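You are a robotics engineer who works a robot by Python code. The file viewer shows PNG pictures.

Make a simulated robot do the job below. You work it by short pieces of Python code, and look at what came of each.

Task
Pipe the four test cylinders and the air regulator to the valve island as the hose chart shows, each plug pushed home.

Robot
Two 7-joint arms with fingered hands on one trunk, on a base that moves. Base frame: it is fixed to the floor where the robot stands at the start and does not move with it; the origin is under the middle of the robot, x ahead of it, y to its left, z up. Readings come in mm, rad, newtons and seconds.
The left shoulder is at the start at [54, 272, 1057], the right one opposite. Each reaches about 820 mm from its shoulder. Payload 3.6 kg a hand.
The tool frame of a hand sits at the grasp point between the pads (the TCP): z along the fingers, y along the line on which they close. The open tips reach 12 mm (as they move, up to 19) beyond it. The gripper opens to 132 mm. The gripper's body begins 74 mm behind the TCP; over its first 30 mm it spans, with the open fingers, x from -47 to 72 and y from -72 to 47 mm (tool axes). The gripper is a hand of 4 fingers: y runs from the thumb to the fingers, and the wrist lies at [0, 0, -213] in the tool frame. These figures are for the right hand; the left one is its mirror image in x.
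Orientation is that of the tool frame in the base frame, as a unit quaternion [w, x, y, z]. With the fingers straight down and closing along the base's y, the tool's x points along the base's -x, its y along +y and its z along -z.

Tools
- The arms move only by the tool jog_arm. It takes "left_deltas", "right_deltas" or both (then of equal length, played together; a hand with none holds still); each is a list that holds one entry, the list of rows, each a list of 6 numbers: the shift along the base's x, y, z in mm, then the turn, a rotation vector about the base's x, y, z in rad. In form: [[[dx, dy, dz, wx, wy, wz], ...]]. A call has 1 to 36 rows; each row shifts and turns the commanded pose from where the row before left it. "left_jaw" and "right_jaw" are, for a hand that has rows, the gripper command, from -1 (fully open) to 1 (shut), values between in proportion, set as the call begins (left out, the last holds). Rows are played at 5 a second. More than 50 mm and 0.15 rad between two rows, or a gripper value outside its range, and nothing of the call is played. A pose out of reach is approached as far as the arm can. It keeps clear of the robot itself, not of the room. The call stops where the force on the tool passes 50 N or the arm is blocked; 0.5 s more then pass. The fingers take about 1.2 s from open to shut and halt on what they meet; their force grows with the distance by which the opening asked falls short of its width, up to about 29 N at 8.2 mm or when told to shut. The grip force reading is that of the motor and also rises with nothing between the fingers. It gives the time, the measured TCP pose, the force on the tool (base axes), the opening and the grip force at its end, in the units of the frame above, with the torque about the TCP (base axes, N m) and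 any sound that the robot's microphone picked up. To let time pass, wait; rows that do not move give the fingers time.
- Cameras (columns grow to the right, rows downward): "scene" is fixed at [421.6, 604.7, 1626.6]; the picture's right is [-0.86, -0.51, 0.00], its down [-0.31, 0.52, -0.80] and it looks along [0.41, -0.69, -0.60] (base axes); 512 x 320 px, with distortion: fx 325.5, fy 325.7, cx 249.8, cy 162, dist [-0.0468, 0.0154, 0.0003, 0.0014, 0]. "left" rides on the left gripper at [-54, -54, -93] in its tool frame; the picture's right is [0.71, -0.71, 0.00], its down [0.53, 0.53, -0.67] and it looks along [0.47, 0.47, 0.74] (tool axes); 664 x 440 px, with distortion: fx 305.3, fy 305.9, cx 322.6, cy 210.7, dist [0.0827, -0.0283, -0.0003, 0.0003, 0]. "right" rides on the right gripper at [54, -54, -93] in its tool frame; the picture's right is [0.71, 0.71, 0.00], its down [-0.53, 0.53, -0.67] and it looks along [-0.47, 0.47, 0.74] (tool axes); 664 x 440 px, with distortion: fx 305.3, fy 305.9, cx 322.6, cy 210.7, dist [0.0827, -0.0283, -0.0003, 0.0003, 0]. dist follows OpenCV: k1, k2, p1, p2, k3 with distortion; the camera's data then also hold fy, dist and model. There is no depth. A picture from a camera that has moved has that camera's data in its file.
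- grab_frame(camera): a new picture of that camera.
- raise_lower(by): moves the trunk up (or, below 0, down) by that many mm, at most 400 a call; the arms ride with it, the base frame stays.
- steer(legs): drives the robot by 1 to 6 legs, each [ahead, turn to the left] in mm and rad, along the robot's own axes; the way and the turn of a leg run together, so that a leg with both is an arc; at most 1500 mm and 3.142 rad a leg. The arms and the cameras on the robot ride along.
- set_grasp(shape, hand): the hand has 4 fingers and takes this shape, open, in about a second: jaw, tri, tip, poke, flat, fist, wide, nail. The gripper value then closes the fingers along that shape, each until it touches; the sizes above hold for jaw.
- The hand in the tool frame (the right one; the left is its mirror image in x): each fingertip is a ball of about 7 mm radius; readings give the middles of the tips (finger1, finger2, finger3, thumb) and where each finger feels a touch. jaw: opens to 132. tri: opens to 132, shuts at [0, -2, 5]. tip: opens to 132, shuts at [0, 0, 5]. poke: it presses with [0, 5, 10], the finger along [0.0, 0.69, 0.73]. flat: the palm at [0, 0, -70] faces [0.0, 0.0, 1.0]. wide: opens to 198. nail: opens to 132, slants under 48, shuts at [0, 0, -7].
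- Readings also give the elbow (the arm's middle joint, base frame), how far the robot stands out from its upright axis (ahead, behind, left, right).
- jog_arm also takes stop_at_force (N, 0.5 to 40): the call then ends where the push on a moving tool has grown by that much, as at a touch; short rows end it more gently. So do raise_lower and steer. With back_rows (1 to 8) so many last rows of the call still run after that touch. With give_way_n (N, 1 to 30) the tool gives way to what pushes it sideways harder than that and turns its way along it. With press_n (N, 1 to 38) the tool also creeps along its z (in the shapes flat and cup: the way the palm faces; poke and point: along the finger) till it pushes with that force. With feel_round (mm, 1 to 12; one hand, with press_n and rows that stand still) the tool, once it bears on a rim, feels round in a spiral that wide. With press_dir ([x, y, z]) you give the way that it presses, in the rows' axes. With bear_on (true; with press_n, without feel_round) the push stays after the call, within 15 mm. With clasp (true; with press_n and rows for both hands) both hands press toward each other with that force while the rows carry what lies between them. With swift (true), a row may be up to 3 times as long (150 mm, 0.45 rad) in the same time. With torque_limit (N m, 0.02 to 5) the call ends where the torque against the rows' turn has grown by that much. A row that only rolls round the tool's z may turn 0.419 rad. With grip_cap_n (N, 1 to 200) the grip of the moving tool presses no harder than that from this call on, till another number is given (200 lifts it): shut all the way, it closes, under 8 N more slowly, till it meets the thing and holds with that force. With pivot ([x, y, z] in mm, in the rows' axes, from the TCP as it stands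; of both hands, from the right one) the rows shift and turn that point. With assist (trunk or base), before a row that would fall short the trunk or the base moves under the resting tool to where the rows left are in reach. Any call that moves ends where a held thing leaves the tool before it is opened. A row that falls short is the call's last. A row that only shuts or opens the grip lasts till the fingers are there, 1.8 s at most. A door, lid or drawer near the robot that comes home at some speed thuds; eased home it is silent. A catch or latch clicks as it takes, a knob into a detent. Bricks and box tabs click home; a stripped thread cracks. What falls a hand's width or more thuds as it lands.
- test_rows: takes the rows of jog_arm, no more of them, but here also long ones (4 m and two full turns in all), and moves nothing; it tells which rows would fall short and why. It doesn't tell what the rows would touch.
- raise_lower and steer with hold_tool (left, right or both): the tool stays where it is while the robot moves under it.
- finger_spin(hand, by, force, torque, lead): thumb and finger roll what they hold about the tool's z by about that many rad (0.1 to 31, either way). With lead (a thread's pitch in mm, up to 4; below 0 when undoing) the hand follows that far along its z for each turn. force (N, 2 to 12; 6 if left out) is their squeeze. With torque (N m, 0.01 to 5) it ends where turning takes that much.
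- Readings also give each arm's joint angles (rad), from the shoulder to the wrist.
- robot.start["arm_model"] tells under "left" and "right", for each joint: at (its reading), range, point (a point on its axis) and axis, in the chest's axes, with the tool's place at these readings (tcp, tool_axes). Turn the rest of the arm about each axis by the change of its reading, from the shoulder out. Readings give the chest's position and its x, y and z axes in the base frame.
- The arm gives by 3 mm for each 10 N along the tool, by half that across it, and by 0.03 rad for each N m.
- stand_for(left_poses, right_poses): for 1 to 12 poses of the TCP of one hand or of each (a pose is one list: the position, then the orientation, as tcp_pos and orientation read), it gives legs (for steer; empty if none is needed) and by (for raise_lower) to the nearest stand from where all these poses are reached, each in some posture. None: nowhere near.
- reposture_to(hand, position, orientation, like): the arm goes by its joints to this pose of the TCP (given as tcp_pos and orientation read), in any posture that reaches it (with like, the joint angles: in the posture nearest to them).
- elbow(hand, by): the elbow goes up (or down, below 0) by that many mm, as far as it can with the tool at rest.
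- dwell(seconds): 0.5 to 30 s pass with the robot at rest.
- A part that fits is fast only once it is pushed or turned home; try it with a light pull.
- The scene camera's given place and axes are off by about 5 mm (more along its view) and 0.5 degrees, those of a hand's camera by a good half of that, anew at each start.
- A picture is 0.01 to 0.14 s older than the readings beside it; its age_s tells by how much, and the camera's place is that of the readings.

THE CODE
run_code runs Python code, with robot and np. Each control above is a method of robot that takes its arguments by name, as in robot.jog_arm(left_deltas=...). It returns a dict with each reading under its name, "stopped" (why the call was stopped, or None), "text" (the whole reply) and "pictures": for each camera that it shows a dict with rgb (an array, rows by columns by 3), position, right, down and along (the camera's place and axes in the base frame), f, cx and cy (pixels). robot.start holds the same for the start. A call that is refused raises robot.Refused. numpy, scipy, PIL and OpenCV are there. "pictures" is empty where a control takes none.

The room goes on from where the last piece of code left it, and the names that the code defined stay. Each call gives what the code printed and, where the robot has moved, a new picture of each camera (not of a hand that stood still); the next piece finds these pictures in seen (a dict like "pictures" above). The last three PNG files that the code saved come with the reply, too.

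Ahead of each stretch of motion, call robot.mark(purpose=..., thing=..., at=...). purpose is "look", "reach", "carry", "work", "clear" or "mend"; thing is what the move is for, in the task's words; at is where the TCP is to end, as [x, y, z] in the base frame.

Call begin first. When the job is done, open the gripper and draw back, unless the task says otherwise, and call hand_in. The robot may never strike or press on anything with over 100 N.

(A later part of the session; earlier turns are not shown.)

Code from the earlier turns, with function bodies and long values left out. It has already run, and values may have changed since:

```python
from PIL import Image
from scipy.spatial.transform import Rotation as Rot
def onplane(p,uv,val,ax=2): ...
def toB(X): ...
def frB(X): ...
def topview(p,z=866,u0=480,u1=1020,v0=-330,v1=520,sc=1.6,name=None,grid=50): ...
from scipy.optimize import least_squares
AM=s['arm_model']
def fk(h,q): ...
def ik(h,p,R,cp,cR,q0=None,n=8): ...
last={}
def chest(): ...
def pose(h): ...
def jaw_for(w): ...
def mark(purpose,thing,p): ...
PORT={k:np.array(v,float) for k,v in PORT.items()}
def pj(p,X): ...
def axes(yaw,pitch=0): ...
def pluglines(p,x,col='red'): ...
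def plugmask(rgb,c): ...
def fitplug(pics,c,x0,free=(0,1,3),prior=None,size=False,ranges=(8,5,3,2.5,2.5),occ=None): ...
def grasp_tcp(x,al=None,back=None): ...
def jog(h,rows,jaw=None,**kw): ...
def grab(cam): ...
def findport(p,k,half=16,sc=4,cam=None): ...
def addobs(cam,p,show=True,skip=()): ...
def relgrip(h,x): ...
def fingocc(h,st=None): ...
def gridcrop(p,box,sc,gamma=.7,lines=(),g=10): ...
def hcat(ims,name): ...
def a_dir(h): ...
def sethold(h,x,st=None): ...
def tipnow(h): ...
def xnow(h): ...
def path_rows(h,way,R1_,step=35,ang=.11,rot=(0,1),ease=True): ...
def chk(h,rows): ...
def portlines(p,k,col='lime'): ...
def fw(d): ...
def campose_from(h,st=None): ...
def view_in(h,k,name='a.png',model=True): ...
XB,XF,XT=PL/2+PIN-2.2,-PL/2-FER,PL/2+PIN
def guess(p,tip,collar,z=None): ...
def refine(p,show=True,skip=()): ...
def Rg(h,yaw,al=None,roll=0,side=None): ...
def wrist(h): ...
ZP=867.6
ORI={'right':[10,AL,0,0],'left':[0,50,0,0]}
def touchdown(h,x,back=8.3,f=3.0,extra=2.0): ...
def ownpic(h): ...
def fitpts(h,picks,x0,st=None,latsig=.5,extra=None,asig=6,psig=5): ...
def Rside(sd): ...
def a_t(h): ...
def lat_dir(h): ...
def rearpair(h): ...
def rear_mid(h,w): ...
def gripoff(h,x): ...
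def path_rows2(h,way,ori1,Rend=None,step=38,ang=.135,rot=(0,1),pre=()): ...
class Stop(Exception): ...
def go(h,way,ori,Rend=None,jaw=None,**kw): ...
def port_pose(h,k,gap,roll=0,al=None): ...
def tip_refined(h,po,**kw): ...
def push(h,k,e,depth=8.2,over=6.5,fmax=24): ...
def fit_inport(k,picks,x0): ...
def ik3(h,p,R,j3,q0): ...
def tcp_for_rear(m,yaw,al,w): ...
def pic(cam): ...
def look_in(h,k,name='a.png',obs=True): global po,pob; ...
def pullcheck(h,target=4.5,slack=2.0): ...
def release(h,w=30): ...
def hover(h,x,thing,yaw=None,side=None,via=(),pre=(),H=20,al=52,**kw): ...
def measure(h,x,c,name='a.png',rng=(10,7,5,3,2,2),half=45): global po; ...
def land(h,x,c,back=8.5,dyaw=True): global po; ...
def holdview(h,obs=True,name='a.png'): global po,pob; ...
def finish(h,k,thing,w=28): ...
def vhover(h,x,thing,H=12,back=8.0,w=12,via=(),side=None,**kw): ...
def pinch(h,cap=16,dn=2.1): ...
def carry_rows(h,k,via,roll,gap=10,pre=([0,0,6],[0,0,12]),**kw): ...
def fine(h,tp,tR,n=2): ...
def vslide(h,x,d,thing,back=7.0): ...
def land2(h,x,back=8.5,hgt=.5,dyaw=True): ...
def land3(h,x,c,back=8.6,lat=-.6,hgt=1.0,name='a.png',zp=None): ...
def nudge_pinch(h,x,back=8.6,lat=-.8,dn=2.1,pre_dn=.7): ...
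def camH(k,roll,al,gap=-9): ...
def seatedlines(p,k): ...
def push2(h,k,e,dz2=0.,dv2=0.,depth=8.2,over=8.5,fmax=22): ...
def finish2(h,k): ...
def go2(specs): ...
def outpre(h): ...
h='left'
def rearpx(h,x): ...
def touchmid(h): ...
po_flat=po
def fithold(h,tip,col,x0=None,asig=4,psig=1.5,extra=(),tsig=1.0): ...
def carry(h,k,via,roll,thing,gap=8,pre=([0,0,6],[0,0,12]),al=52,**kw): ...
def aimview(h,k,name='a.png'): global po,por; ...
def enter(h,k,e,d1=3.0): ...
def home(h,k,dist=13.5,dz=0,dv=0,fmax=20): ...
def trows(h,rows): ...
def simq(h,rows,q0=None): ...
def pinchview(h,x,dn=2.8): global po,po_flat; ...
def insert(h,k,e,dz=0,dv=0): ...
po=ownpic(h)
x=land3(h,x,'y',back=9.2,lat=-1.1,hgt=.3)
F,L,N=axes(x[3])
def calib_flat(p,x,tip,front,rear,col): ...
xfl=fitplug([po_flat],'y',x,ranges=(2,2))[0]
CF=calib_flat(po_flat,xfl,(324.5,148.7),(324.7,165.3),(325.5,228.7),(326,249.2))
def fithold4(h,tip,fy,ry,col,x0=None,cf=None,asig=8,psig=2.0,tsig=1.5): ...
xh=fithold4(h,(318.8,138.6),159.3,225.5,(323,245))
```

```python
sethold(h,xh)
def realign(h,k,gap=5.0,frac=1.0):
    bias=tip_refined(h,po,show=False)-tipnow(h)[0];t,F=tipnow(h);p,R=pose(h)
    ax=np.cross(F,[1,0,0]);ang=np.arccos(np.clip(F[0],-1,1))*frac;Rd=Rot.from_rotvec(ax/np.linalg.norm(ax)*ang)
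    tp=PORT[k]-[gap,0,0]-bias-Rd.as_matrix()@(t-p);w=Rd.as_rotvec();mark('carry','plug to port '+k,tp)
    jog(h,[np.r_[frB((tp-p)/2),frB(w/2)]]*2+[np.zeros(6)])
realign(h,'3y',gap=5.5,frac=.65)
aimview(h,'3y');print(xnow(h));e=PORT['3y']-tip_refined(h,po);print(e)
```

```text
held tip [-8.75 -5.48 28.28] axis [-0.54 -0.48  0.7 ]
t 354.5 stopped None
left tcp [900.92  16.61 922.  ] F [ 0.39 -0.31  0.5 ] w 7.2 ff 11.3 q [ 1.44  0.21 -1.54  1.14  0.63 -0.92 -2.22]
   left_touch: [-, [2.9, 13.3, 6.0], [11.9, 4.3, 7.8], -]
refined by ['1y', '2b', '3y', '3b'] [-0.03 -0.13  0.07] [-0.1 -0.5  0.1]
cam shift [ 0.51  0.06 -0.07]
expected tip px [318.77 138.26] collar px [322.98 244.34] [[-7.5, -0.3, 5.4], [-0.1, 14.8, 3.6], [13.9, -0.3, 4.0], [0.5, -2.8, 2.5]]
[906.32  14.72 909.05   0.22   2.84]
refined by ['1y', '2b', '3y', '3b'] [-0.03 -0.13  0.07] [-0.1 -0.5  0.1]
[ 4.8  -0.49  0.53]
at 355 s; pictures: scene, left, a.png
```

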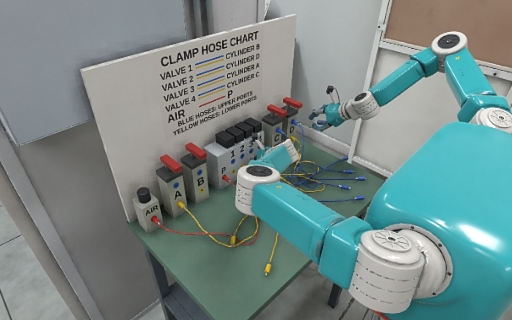

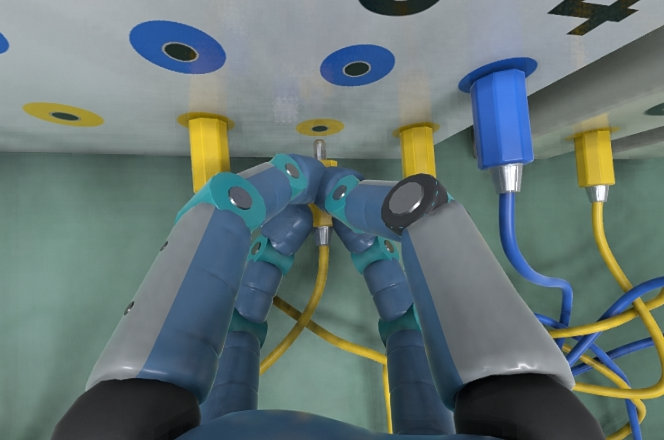

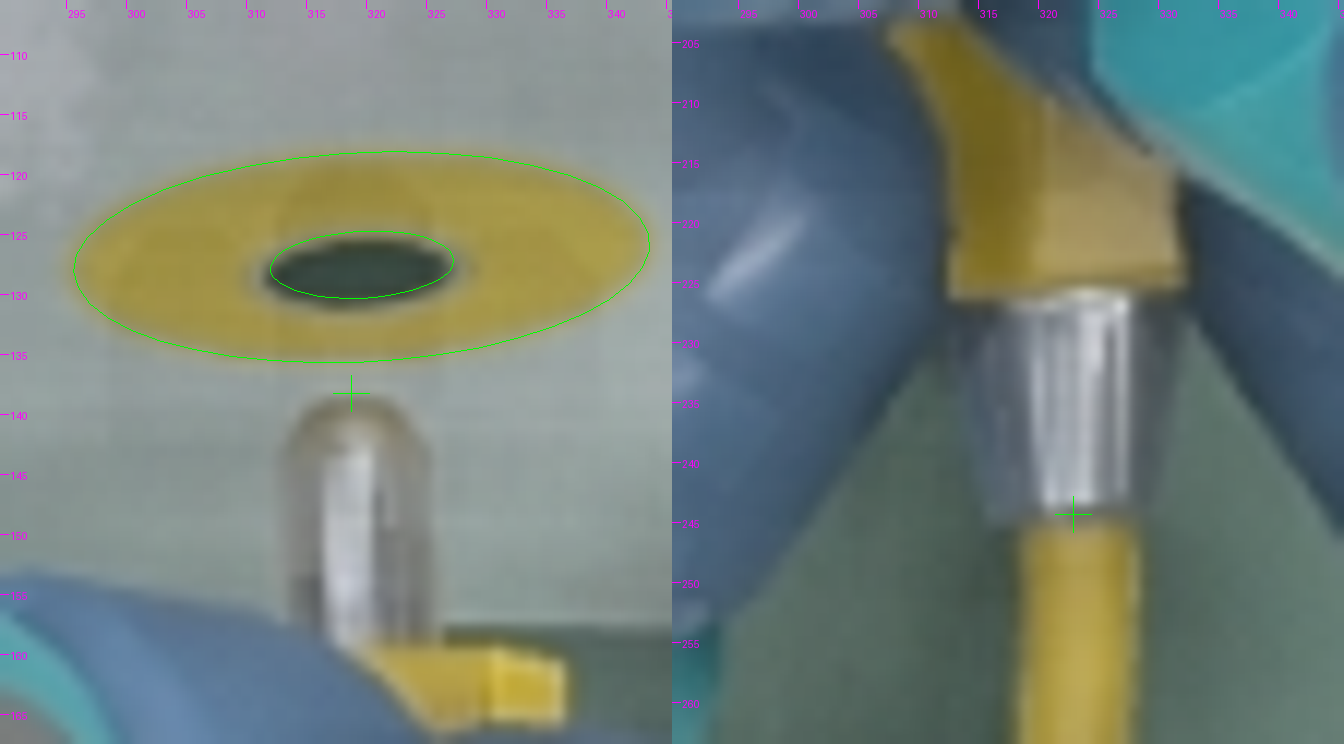

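```python
print(insert(h,'3y',e,dz=1.5))
```

```text
t 356.0 stopped None
left tcp [906.35  15.27 922.7 ] F [-2.16  0.36 -0.9 ] w 7.1 ff 12.8 q [ 1.45  0.2  -1.54  1.09  0.65 -0.89 -2.25]
   left_touch: [-, [2.8, 13.0, 7.2], [12.0, 3.8, 6.8], -]
tip-port [ 0.16 -1.24  0.28]
t 357.6 stopped None
left tcp [916.88  15.38 924.6 ] F [-10.31   1.81  -0.1 ] w 7.4 ff 15.7 q [ 1.45  0.17 -1.53  1.02  0.69 -0.85 -2.3 ]
   left_touch: [-, [2.7, 13.0, 7.1], [12.4, 3.8, 5.8], -]
   heard: snap
tip-port [10.64 -1.14  2.09] [[-7.5, -0.3, 5.4], [-0.1, 14.8, 3.6], [13.0, 0.3, 4.0], [0.2, -0.8, 2.3]]
t 358.7 stopped None
left tcp [915.67  16.81 924.  ] F [ 5.03 -2.18 -0.3 ] w 7.2 ff 16.5 q [ 1.45  0.19 -1.53  1.06  0.66 -0.87 -2.27]
   left_touch: [-, [2.9, 13.1, 7.8], [11.9, 3.9, 7.8], -]
PULL 5.029668637807683 moved [-1.21  1.44 -0.6 ]
True
at 359 s; pictures: scene, left
```

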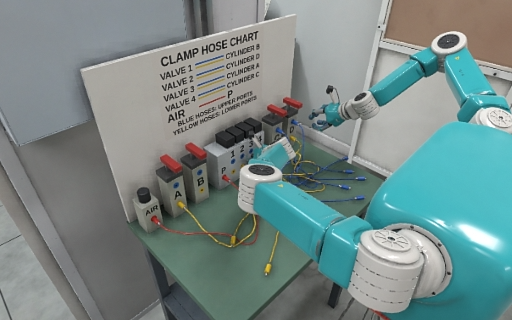

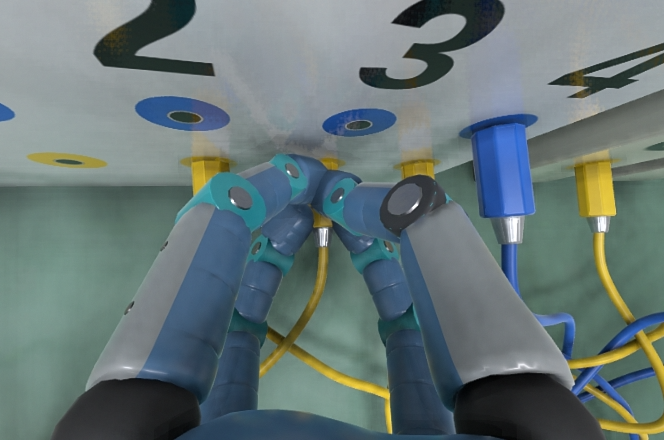

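```python
ps=pic('scene');topview(ps,z=866,u0=530,u1=950,v0=-350,v1=490,sc=1.8,name='a.png')
gridcrop(ps,(190,195,310,290),12).save('b.png')
pr=ownpic('right');Image.fromarray(pr['rgb']).resize((1328,880),Image.BICUBIC).save('c.png')
print(last['text'])
```

```text
time_s: 358.7
left_tcp_pos: [889.2, -219.2, 924.0]
left_orientation: [0.29, -0.258, 0.872, -0.299]
left_wrist_force: [4.3, -3.4, -0.3]
left_mean force: [4.56, -2.55, -0.83]
left_torque: [-0.03, -0.06, -0.02]
left_grip_width: 7.2
left_finger_force: 16.5
left_shape: jaw
left_fingertips: [[-7.5, -0.3, 5.4], [-0.1, 14.8, 3.6], [13.0, 0.3, 4.0], [0.2, -0.8, 2.3]]
left_touch: [-, [2.9, 13.1, 7.8], [11.9, 3.9, 7.8], -]
left_joint angles: [1.447, 0.188, -1.532, 1.061, 0.658, -0.874, -2.267]
left_elbow: [676.6, 129.1, 1151.6]
right_tcp_pos: [743.8, -424.4, 1034.3]
right_orientation: [-0.119, 0.767, -0.445, 0.446]
right_wrist_force: [0.3, 0.5, 0.5]
right_mean force: [0.22, -0.11, 0.12]
right_torque: [-0.01, 0.04, 0.04]
right_grip_width: 26.2
right_finger_force: 0.0
right_shape: jaw
right_fingertips: [[19.6, 0.2, 4.8], [0.0, 19.1, 4.8], [-20.4, 0.5, 5.3], [0.1, -20.3, 5.2]]
right_joint angles: [1.801, 1.25, -2.03, 2.14, -2.686, 0.911, 1.096]
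right_elbow: [393.6, -539.6, 1312.2]
left joints allow a turn about the tool's z of: [1.222, -3.491]
trunk travel left (down, up): [-469.0, 207.0]
robot x, y, heading: [280.6, -0.7, -0.254]
stands out: [661.0, 256.0, 348.0, 570.0]
chest position: [286.9, -3.0, 1190.8]
chest axes: [[0.9666, -0.2557, -0.0179], [0.2557, 0.9668, 0.0002], [0.0173, -0.0048, 0.9998]]
at 359 s; pictures: a.png, b.png, c.png
```

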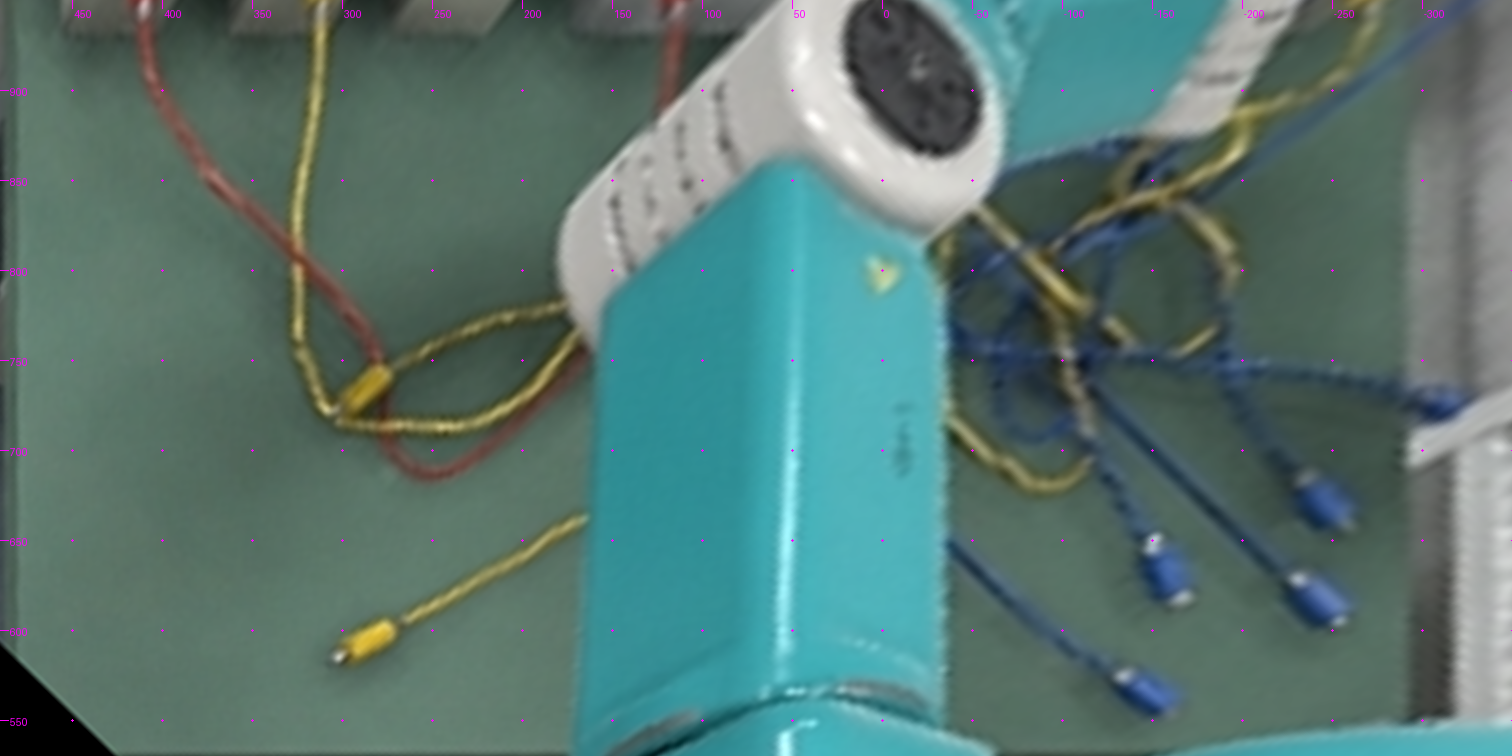

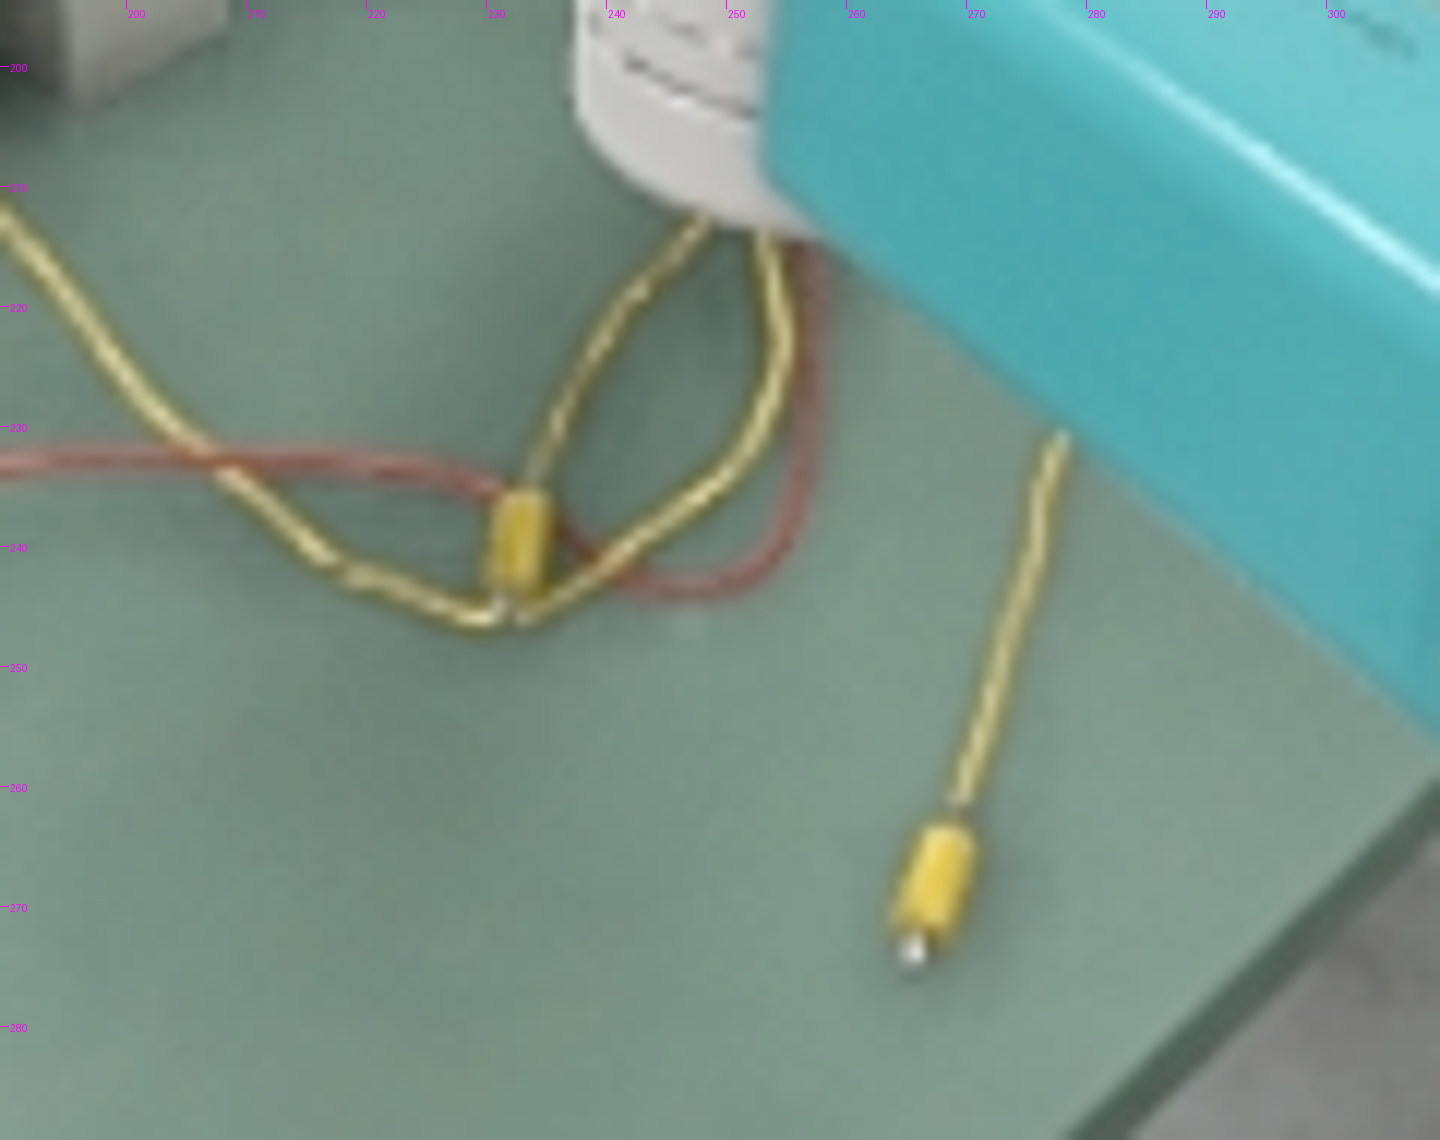

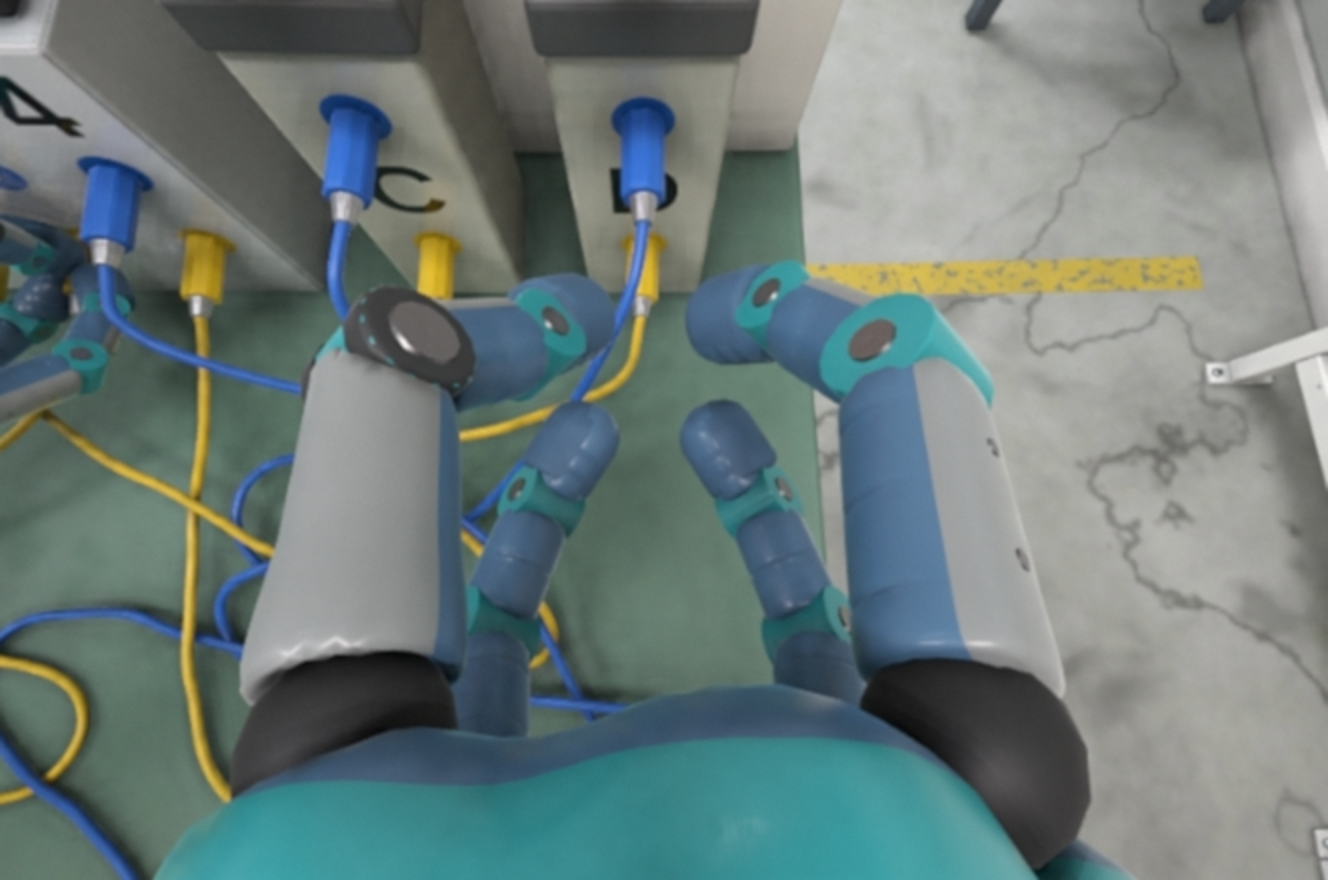

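```python
p0=robot.start['pictures']['scene'];Image.fromarray(p0['rgb']).resize((1536,960),Image.BICUBIC).save('a.png')
Image.fromarray(ps['rgb']).resize((1536,960),Image.BICUBIC).save('b.png')
print([l for l in robot.start['text'].split('\n') if 'stands' in l or 'chest' in l or 'trunk' in l])
print(AM['left']['range'])
```

```text
['trunk travel left (down, up): [-300.0, 376.0]', 'stands out: [481.0, 255.0, 390.0, 487.0]', 'chest position: [21.0, 0.5, 1023.2]', 'chest axes: [[0.9954, 0.0, -0.0962], [0.0, 1.0, 0.0], [0.0962, 0.0, 0.9954]]']
[[-1.15192, 2.96706], [-0.40143, 2.56563], [-2.56563, 2.56563], [0.03491, 2.51327], [-2.86234, 2.86234], [-2.00713, 2.00713], [-3.00197, 3.00197]]
at 359 s; pictures: a.png, b.png
```

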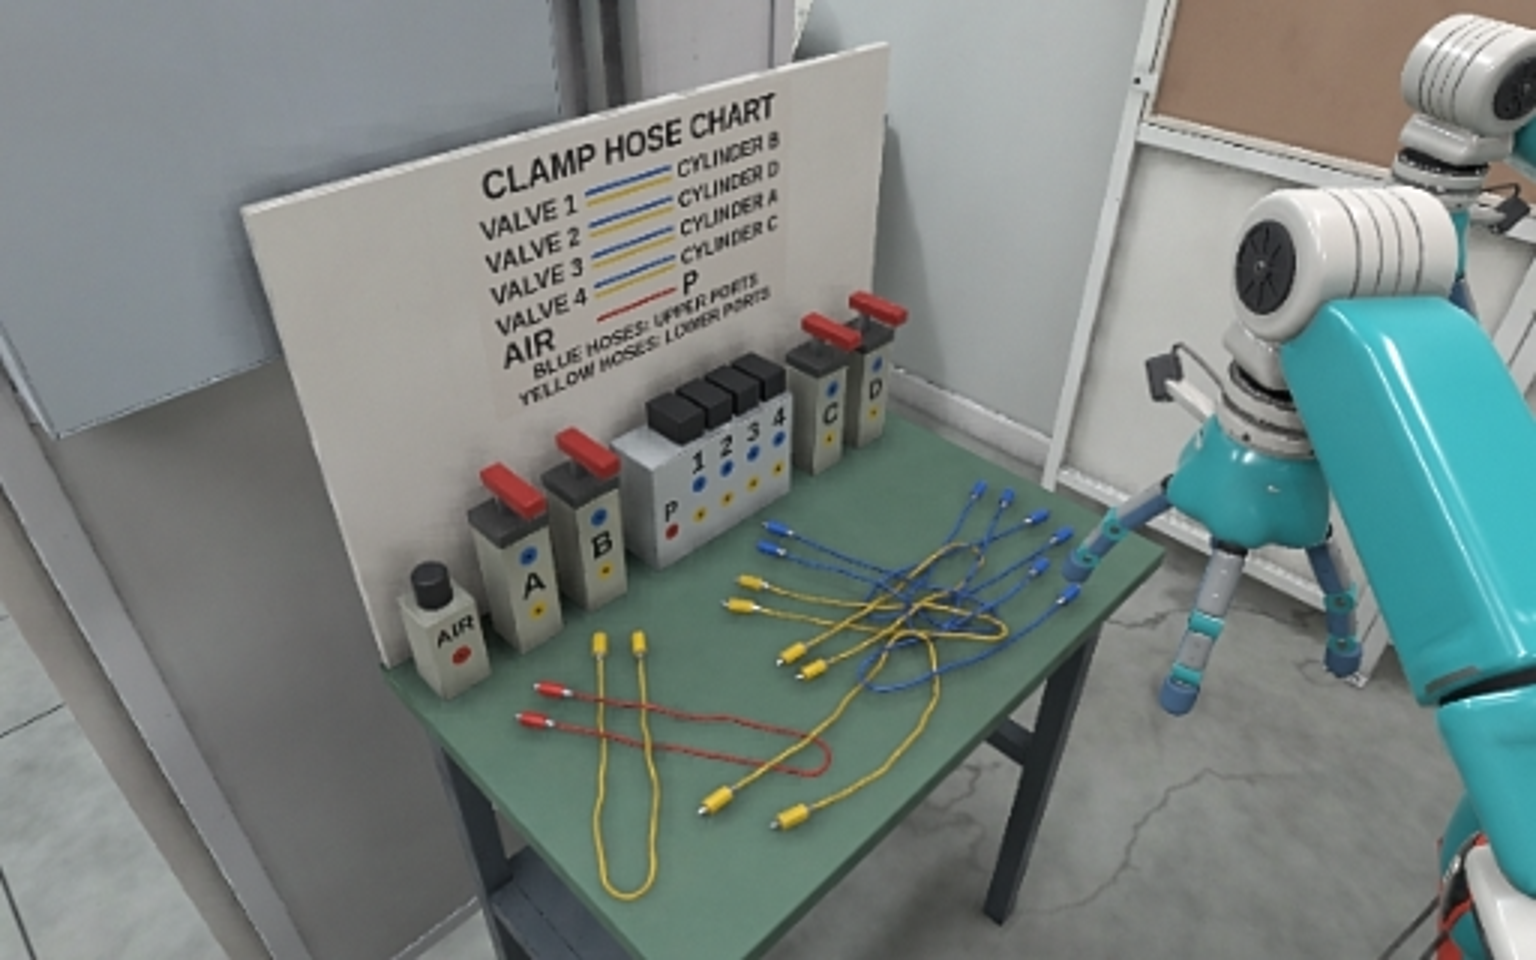

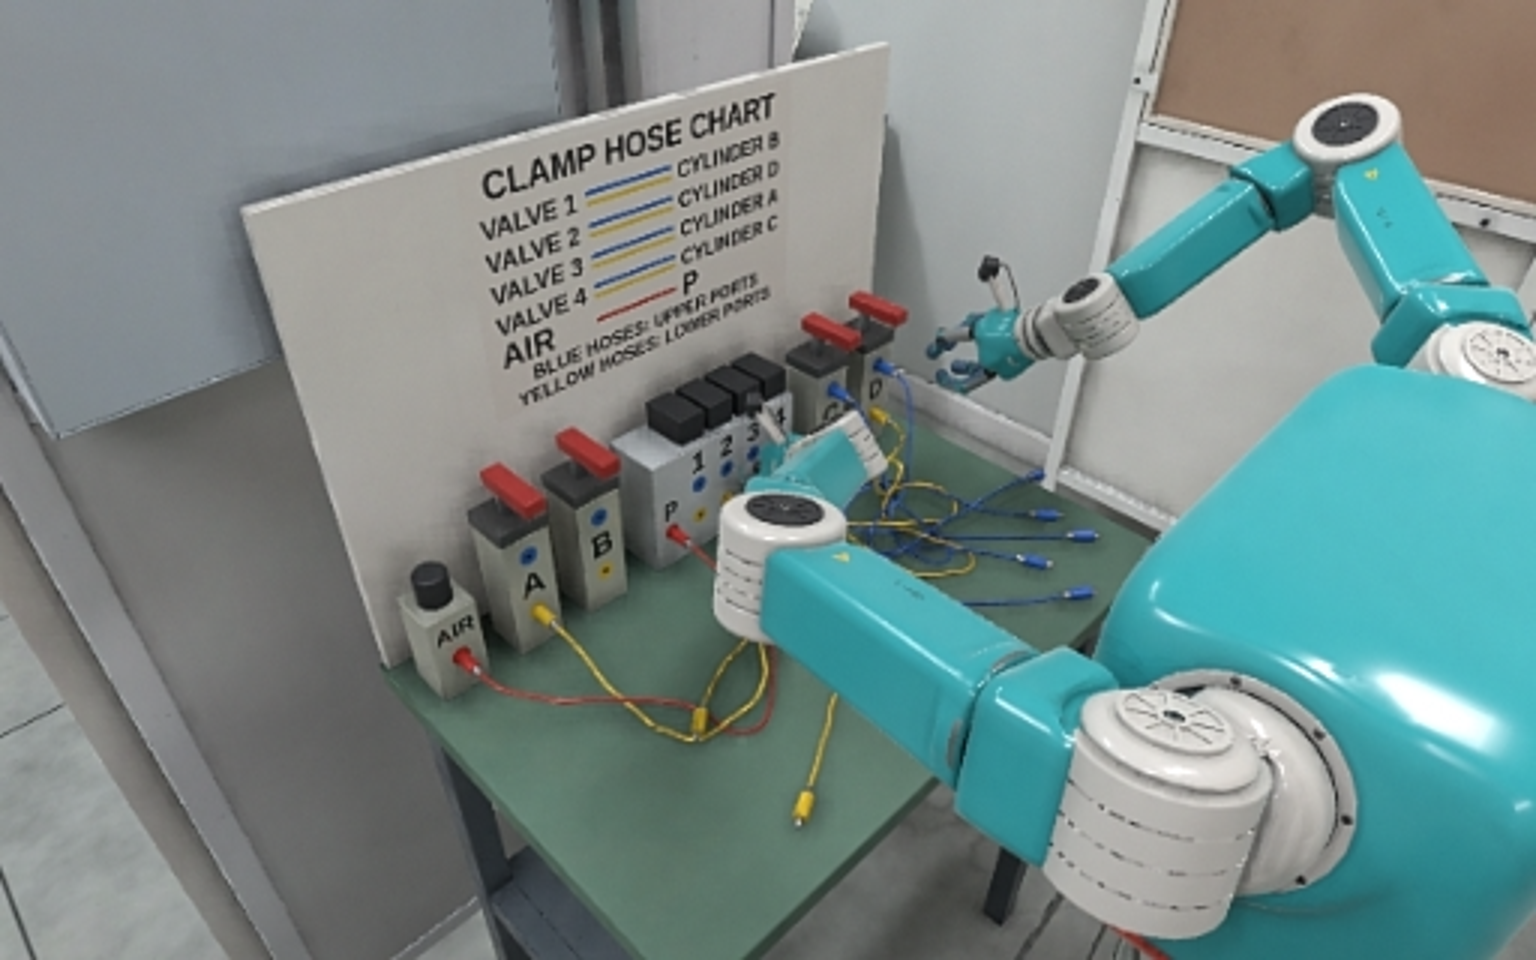

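```python
cp0,cR0=chest();ax0=np.r_[toB(np.r_[last['robot x, y, heading'][:2],0])[:2],0];print(cp0,ax0)
def chest_at(dh,dz=0,du=0):
    Rz=Rot.from_rotvec([0,0,np.radians(dh)]).as_matrix();return ax0+Rz@(cp0-ax0)+[du,0,dz],Rz@cR0
PICK={'Y1b':(595,285,117),'Y1a':(734,288,133),'Bl3b':(727,-312,-95),'Bl2a':(632,-155,-155),'Bl2b':(567,-145,-125),'Bl4a':(672,-245,-135),'Bl4b':(617,-240,-128)}
def targets(h):
    sd=-90 if h=='right' else 90;T={}
    for k,(u,v,y) in PICK.items():T[k]=(grasp_tcp(np.array([u,v,ZP,y,0]),al=52,back=8.5),Rg(h,y,52,0,sd))
    for k,roll in(('By',22 if h=='right' else -22),('1y',0),('2b',0),('1b',0),('3b',0),('Bb',0),('Ab',0)):
        R=Rg(h,0,52,roll,sd);T[k]=(PORT[k]+[-17,0,13],R)
    return T
import time
def table(h,dh,dz,keys=None,du=0):
    out=[]
    for k,(p,R) in targets(h).items():
        if keys and k not in keys:continue
        c=chest_at(dh,dz,du);sh=c[0]+c[1]@fk(h,np.zeros(7))[2][1];d=np.linalg.norm(p-213*R[:,2]-sh)
        if d>615:out.append(f'{k}:far{d:.0f}');continue
        q,e,el=ik(h,p,R,*c,n=4)
        out.append(f'{k}:{d:.0f}'+(f'/j6 {abs(q[5]):.2f}' if e<2 else f' NO{e:.0f}'))
    print(h,dh,dz,' | '.join(out))
t0=time.time()
for dh in(0,20,32):table('right',dh,0)
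for dh in(0,-20,-32):table('left',dh,0)
print(time.time()-t0)
```

```text
[ 278.02   70.87 1190.8 ] [271.35  71.47   0.  ]
right 0 0 Y1b:539/j6 0.78 | Y1a:far691 | Bl3b:484/j6 1.65 | Bl2a:538/j6 1.78 | Bl2b:459 NO96 | Bl4a:534/j6 1.70 | Bl4b:473/j6 1.60 | By:far625 | 1y:567/j6 1.02 | 2b:534/j6 1.17 | 1b:558/j6 1.11 | 3b:513/j6 0.99 | Bb:far644 | Ab:far710
right 20 0 Y1b:459/j6 0.60 | Y1a:602/j6 1.35 | Bl3b:394/j6 1.70 | Bl2a:446/j6 1.42 | Bl2b:373/j6 1.29 | Bl4a:443/j6 1.61 | Bl4b:384/j6 0.96 | By:541/j6 1.09 | 1y:478/j6 1.21 | 2b:441/j6 1.25 | 1b:467/j6 1.23 | 3b:419/j6 1.27 | Bb:561/j6 1.18 | Ab:far633
right 32 0 Y1b:408/j6 0.99 | Y1a:546/j6 1.23 | Bl3b:348/j6 1.73 | Bl2a:394/j6 1.38 | Bl2b:322/j6 1.79 | Bl4a:394/j6 1.17 | Bl4b:335/j6 1.59 | By:487/j6 1.15 | 1y:422/j6 1.42 | 2b:384/j6 1.41 | 1b:410/j6 1.51 | 3b:361/j6 1.51 | Bb:506/j6 1.30 | Ab:579/j6 1.24
left 0 0 Y1b:472 NO79 | Y1a:613/j6 1.99 | Bl3b:far689 | Bl2a:far680 | Bl2b:544/j6 0.87 | Bl4a:far711 | Bl4b:far650 | By:479/j6 1.11 | 1y:535/j6 0.95 | 2b:548/j6 1.17 | 1b:525/j6 1.05 | 3b:573/j6 1.05 | Bb:469/j6 1.00 | Ab:456/j6 0.94
left -20 0 Y1b:387/j6 1.40 | Y1a:520/j6 1.68 | Bl3b:611/j6 0.56 | Bl2a:597/j6 1.47 | Bl2b:466/j6 0.69 | Bl4a:far630 | Bl4b:573/j6 0.99 | By:387/j6 1.27 | 1y:444/j6 1.26 | 2b:457/j6 1.24 | 1b:432/j6 1.25 | 3b:484/j6 1.22 | Bb:372/j6 1.21 | Ab:362/j6 1.58
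left -32 0 Y1b:335/j6 1.22 | Y1a:466/j6 1.61 | Bl3b:560/j6 0.38 | Bl2a:543/j6 1.35 | Bl2b:415/j6 0.61 | Bl4a:576/j6 1.17 | Bl4b:521/j6 0.76 | By:340/j6 1.35 | 1y:388/j6 1.37 | 2b:399/j6 1.40 | 1b:374/j6 1.43 | 3b:427/j6 1.42 | Bb:317/j6 1.66 | Ab:314/j6 1.67
123.68254351615906
at 359 s; pictures: none, as the robot has not moved
```

```python
def ikc(h,p,R,c,q0,wl=1.0):
    cp,cR=c;pc=cR.T@(np.array(p)-cp);Rc=cR.T@R;rg=np.array(AM[h]['range']);mid=rg.mean(1);half=(rg[:,1]-rg[:,0])/2
    def f(q):
        P,RR,_=fk(h,q);return np.r_[P-pc,200*Rot.from_matrix(RR@Rc.T).as_rotvec(),wl*((q-mid)/half)**3,1.5*(q-q0)]
    r=least_squares(f,np.clip(q0,rg[:,0]+.01,rg[:,1]-.01),bounds=(rg[:,0],rg[:,1]),max_nfev=25)
    return r.x,np.linalg.norm(r.fun[:6]),cp+cR@fk(h,r.x)[2][3]
def track(h,c,q,a,b,n=10):
    sd=-90 if h=='right' else 90;em=0
    for t in np.linspace(0,1,n+1)[1:]:
        p=a[0]+(b[0]-a[0])*t+[0,0,60*np.sin(np.pi*t)];q,e,el=ikc(h,p,Rg(h,a[1]+(b[1]-a[1])*t,52,0,sd),c,q);em=max(em,e)
    return q,em,el
def tg(k):
    if k in PICK:u,v,y=PICK[k];return grasp_tcp(np.array([u,v,ZP,y,0]),al=52,back=8.5),y
    return PORT[k]+[-17,0,13],0
def seq(h,dh,dz,ks,start):
    c=chest_at(dh,dz);q=np.array(last[h+'_joint angles']);a=tg(start)
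    for i in range(3):q,e,el=ikc(h,a[0],Rg(h,0,52,0,-90 if h=='right' else 90),c,q)
    print(h,dh,dz,start,q,round(e,1))
    for k in ks:
        b=tg(k);q,em,el=track(h,c,q,a,b);a=b;print('  ',k,q,'err',round(em,1),'elbow',np.round(el))
t0=time.time()
seq('left',-30,0,['Y1a','By','Y1b','1y','Bl2b','Ab','Bl2a','3b','Bl4a','1b','Bl4b','Bb'],'3y')
seq('right',30,0,['Y1a','By','Y1b','1y','Bl3b','2b','Bl2b','Ab','Bl2a','3b','Bl4a','1b','Bl4b','Bb'],'3y')
print(time.time()-t0)
```

```text
left -30 0 3y [ 1.4   0.82 -1.72  1.73  0.57 -1.4  -1.87] 0.0
   Y1a [ 1.4   1.08 -2.    1.58  2.   -1.66 -0.49] err 0.0 elbow [ 757.  350. 1212.]
   By [ 1.47  1.44 -2.11  2.14  0.25 -1.12 -1.72] err 0.0 elbow [ 715.  447. 1258.]
   Y1b [ 1.39  1.01 -2.01  2.16  1.83 -1.52 -0.07] err 0.0 elbow [ 760.  332. 1203.]
   1y [ 1.66  0.97 -2.17  1.95  0.55 -1.21 -1.58] err 0.0 elbow [ 757.  300. 1266.]
   Bl2b [ 1.49  0.62 -1.93  1.83 -0.35  0.08 -2.26] err 0.0 elbow [ 751.  206. 1193.]
   Ab [ 1.59  1.88 -2.09  2.24  0.36 -0.9  -2.08] err 3.3 elbow [ 620.  538. 1290.]
   Bl2a [ 1.42  0.44 -1.79  1.13 -0.35  1.01 -2.64] err 0.1 elbow [ 732.  162. 1158.]
   3b [ 1.68  0.83 -1.96  1.79  0.75 -1.3  -1.76] err 0.0 elbow [ 755.  251. 1267.]
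   Bl4a [ 1.43  0.28 -1.81  0.85 -0.22  0.86 -2.49] err 0.0 elbow [ 705.  119. 1145.]
   1b [ 1.61  1.1  -1.95  2.02  0.6  -1.3  -1.78] err 0.0 elbow [ 753.  339. 1266.]
   Bl4b [ 1.49  0.38 -1.87  1.28 -0.19  0.45 -2.37] err 0.0 elbow [ 722.  138. 1172.]
   Bb [ 1.55  1.61 -1.94  2.25  0.46 -1.14 -1.97] err 0.0 elbow [ 685.  481. 1283.]
right 30 0 3y [ 1.47  1.12 -1.94  2.01 -2.68  1.29  1.4 ] 0.0
   Y1a [ 1.63  0.46 -2.34  1.1  -2.66 -0.89  0.18] err 0.0 elbow [ 734.  -13. 1212.]
   By [ 1.39  0.47 -1.58  1.29 -2.53  1.4   1.11] err 0.0 elbow [ 736.  -27. 1157.]
   Y1b [ 1.46  0.68 -1.92  1.86 -2.43  0.03 -0.14] err 0.0 elbow [ 757.  -82. 1190.]
   1y [ 1.04  0.87 -1.26  1.81 -2.79  1.54  0.98] err 0.0 elbow [ 749. -181. 1114.]
   Bl3b [ 1.2   1.5  -1.95  2.11 -1.93  1.68  2.37] err 0.0 elbow [ 702. -333. 1227.]
   2b [ 1.65  1.04 -1.98  1.98 -2.51  1.3   1.39] err 0.0 elbow [ 756. -175. 1271.]
   Bl2b [ 1.72  0.81 -2.47  2.2  -1.05  1.06  3.  ] err 0.0 elbow [ 756. -110. 1268.]
   Ab [ 1.79  0.16 -2.05  0.85 -1.88  1.13  1.04] err 0.0 elbow [ 668.   78. 1240.]
   Bl2a [ 1.56  1.2  -2.33  1.91 -0.88  1.27  2.89] err 0.0 elbow [ 747. -237. 1255.]
   3b [ 1.79  1.1  -2.22  2.07 -2.56  1.2   1.51] err 0.0 elbow [ 746. -191. 1304.]
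   Bl4a [ 1.38  1.38 -2.12  1.91 -1.28  1.53  2.71] err 0.0 elbow [ 725. -294. 1237.]
   1b [ 1.77  0.86 -2.11  1.87 -2.39  1.23  1.48] err 0.0 elbow [ 752. -114. 1292.]
   Bl4b [ 1.42  1.35 -2.2   2.15 -1.39  1.45  2.87] err 0.0 elbow [ 729. -286. 1239.]
   Bb [ 1.85  0.47 -2.05  1.39 -2.07  1.18  1.29] err 0.0 elbow [ 716.    3. 1288.]
28.89672350883484
at 359 s; pictures: none, as the robot has not moved
```

```python
rL=path_rows2('left',[[850,25,985],[745,50,1040]],[-15,52,0,90],pre=outpre('left'))+[np.zeros(6)]
x=np.array([727,-310,ZP,-95,0.]);g=grasp_tcp(x,al=52,back=8.3)
rR=path_rows2('right',[[760,-285,1000],g+[0,0,55]],[-95,52,0,-90],rot=(0,.95))+[np.zeros(6)];print(len(rL),len(rR))
mark('reach','other end of the blue hose from cylinder D (for valve 2)',g)
go2({'right':(rR,jaw_for(30),[-95,52,0,-90]),'left':(rL,jaw_for(26),[-15,52,0,90])})
h='right';p1=ownpic('right');pl=ownpic('left');ps=pic('scene')
Image.fromarray(pl['rgb']).resize((1660,1100),Image.BICUBIC).save('a.png')
gridcrop(p1,(270,140,390,280),8,gamma=.8).save('b.png')
```

```text
11 16
t 362.7 stopped None
right tcp [ 727.28 -305.77  938.5 ] F [-0.05 -0.22 -0.3 ] w 30.2 ff 0.0 q [ 1.63  0.8  -1.99  1.65 -1.74  1.76  2.02]
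left tcp [ 741.54   49.75 1039.7 ] F [ 0.13 -0.48 -0.3 ] w 25.5 ff 0.1 q [ 1.68  0.5  -1.52  2.02  0.69 -1.42 -2.13]
at 363 s; pictures: scene, right, left, a.png, b.png
```

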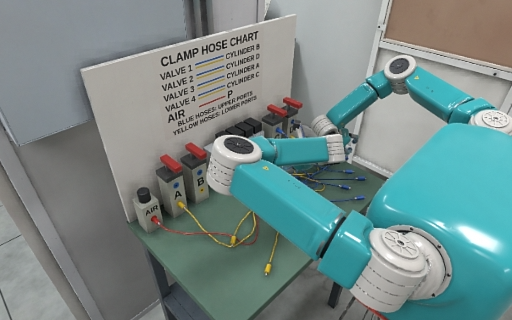

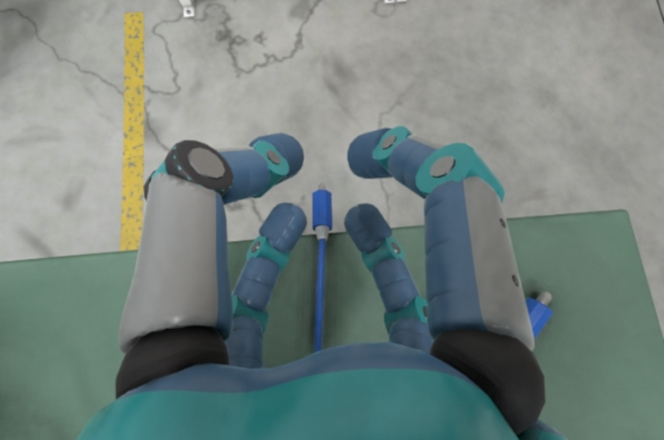

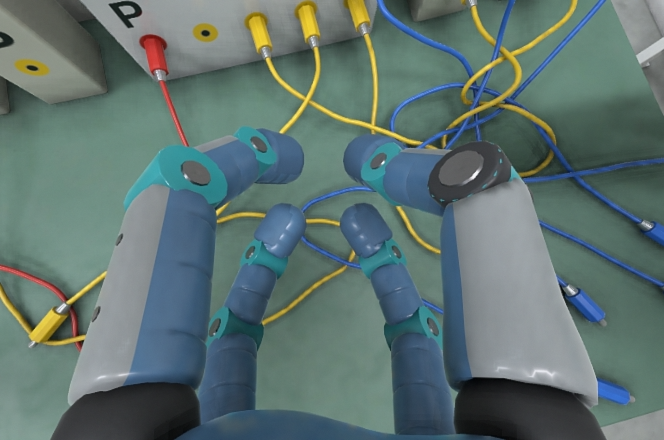

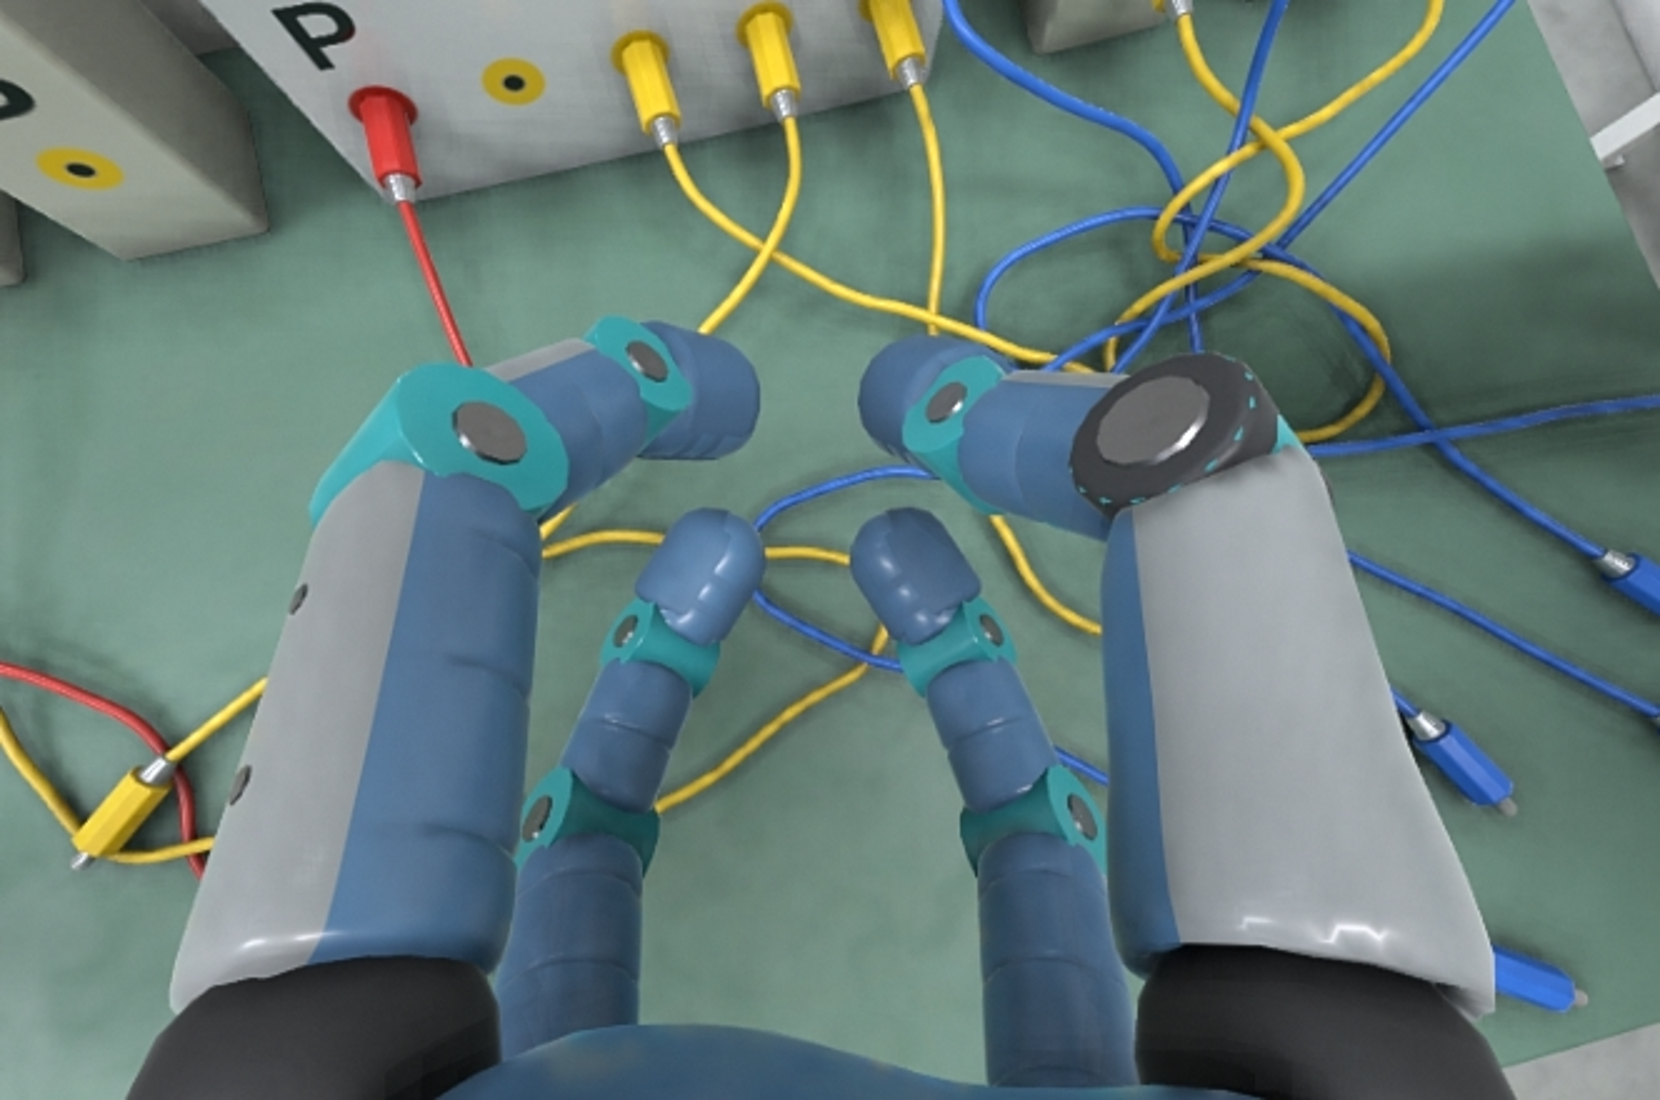

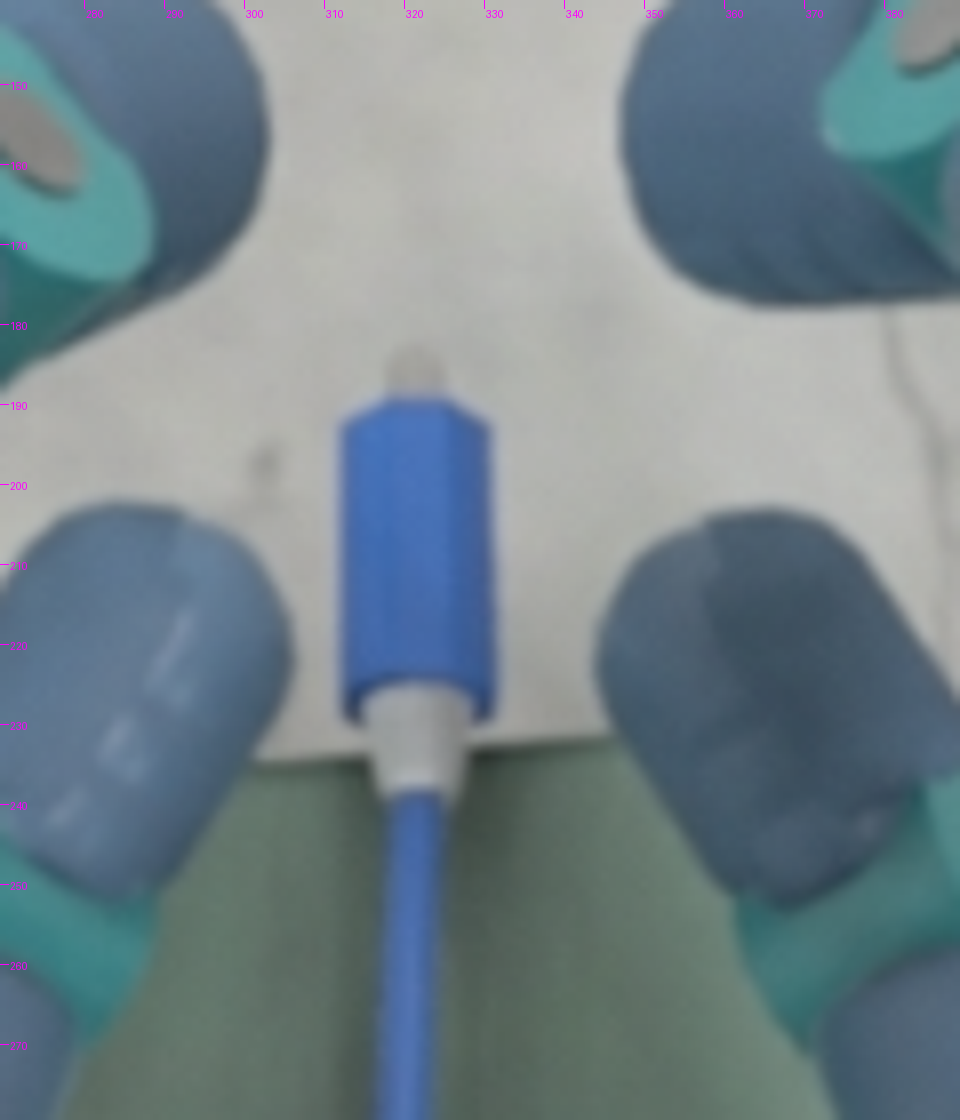

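```python
def fitdroop(p,tip,fy,ry,col,x0,edge_px=None,cf=(22.3,12.7,-13.2,-21.0),more=()):
    ve=np.mean([toB(onplane(p,q,861))[1] for q in edge_px]) if edge_px else -300.7
    def f(x):
        F,L,N=axes(x[3],x[4]);r=[]
        for pp,tip_,fy_,ry_,col_ in [(p,tip,fy,ry,col)]+list(more):
            P=lambda a,u=0:pj(pp,frB(x[:3]+a*F+u*N))
            r+=list((P(cf[0])-tip_)/.7)+list((P(cf[3])-col_)/.7)+[(P(cf[1],6.3)[1]-fy_)/.5,(P(-12.75,4.3)[1]-ry_)/.7]
        a=(ve-x[1])/F[1];r.append((x[2]+a*F[2]-861-3.9)/.6)
        return np.array(r)
    r=least_squares(f,np.array(x0,float));print('edge',ve,'fit',r.x,r.fun);return r.x
x=fitdroop(p1,(321.3,182),189.2,224.7,(321.3,238.5),[727,-316,859,-95,-18],edge_px=[(305,234.5),(342,232)])
F,L,N=axes(x[3],x[4]);al=52+x[4];g=x[:3]-3.2*F+12.6*N-1.2*L;print(g,al)
mark('reach','other end of the blue hose from cylinder D (for valve 2)',g)
rows=path_rows2(h,[g+[0,0,15]],[x[3],al,0,-90],step=18)+[np.zeros(6)];assert chk(h,rows);jog(h,rows);ORI[h]=[x[3],al,0,-90]
po=ownpic(h);hcat([gridcrop(po,(285,135,365,265),7,gamma=.8),gridcrop(po,(285,135,365,265),7,gamma=.8,lines=pluglines(po,x))],'a.png')
```

```text
edge -299.7105750043363 fit [ 728.36 -315.36  859.49  -94.62  -18.77] [-0.    0.51 -0.    0.89 -0.67 -0.51 -0.12]
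[ 727.08 -316.28  872.45] 33.230851711233456
t 364.0 stopped None
right tcp [ 727.51 -314.82  886.1 ] F [-0.24  0.14  0.4 ] w 30.2 ff 0.0 q [ 1.53  0.97 -1.91  1.7  -1.77  1.47  1.94]
at 364 s; pictures: scene, right, a.png
```

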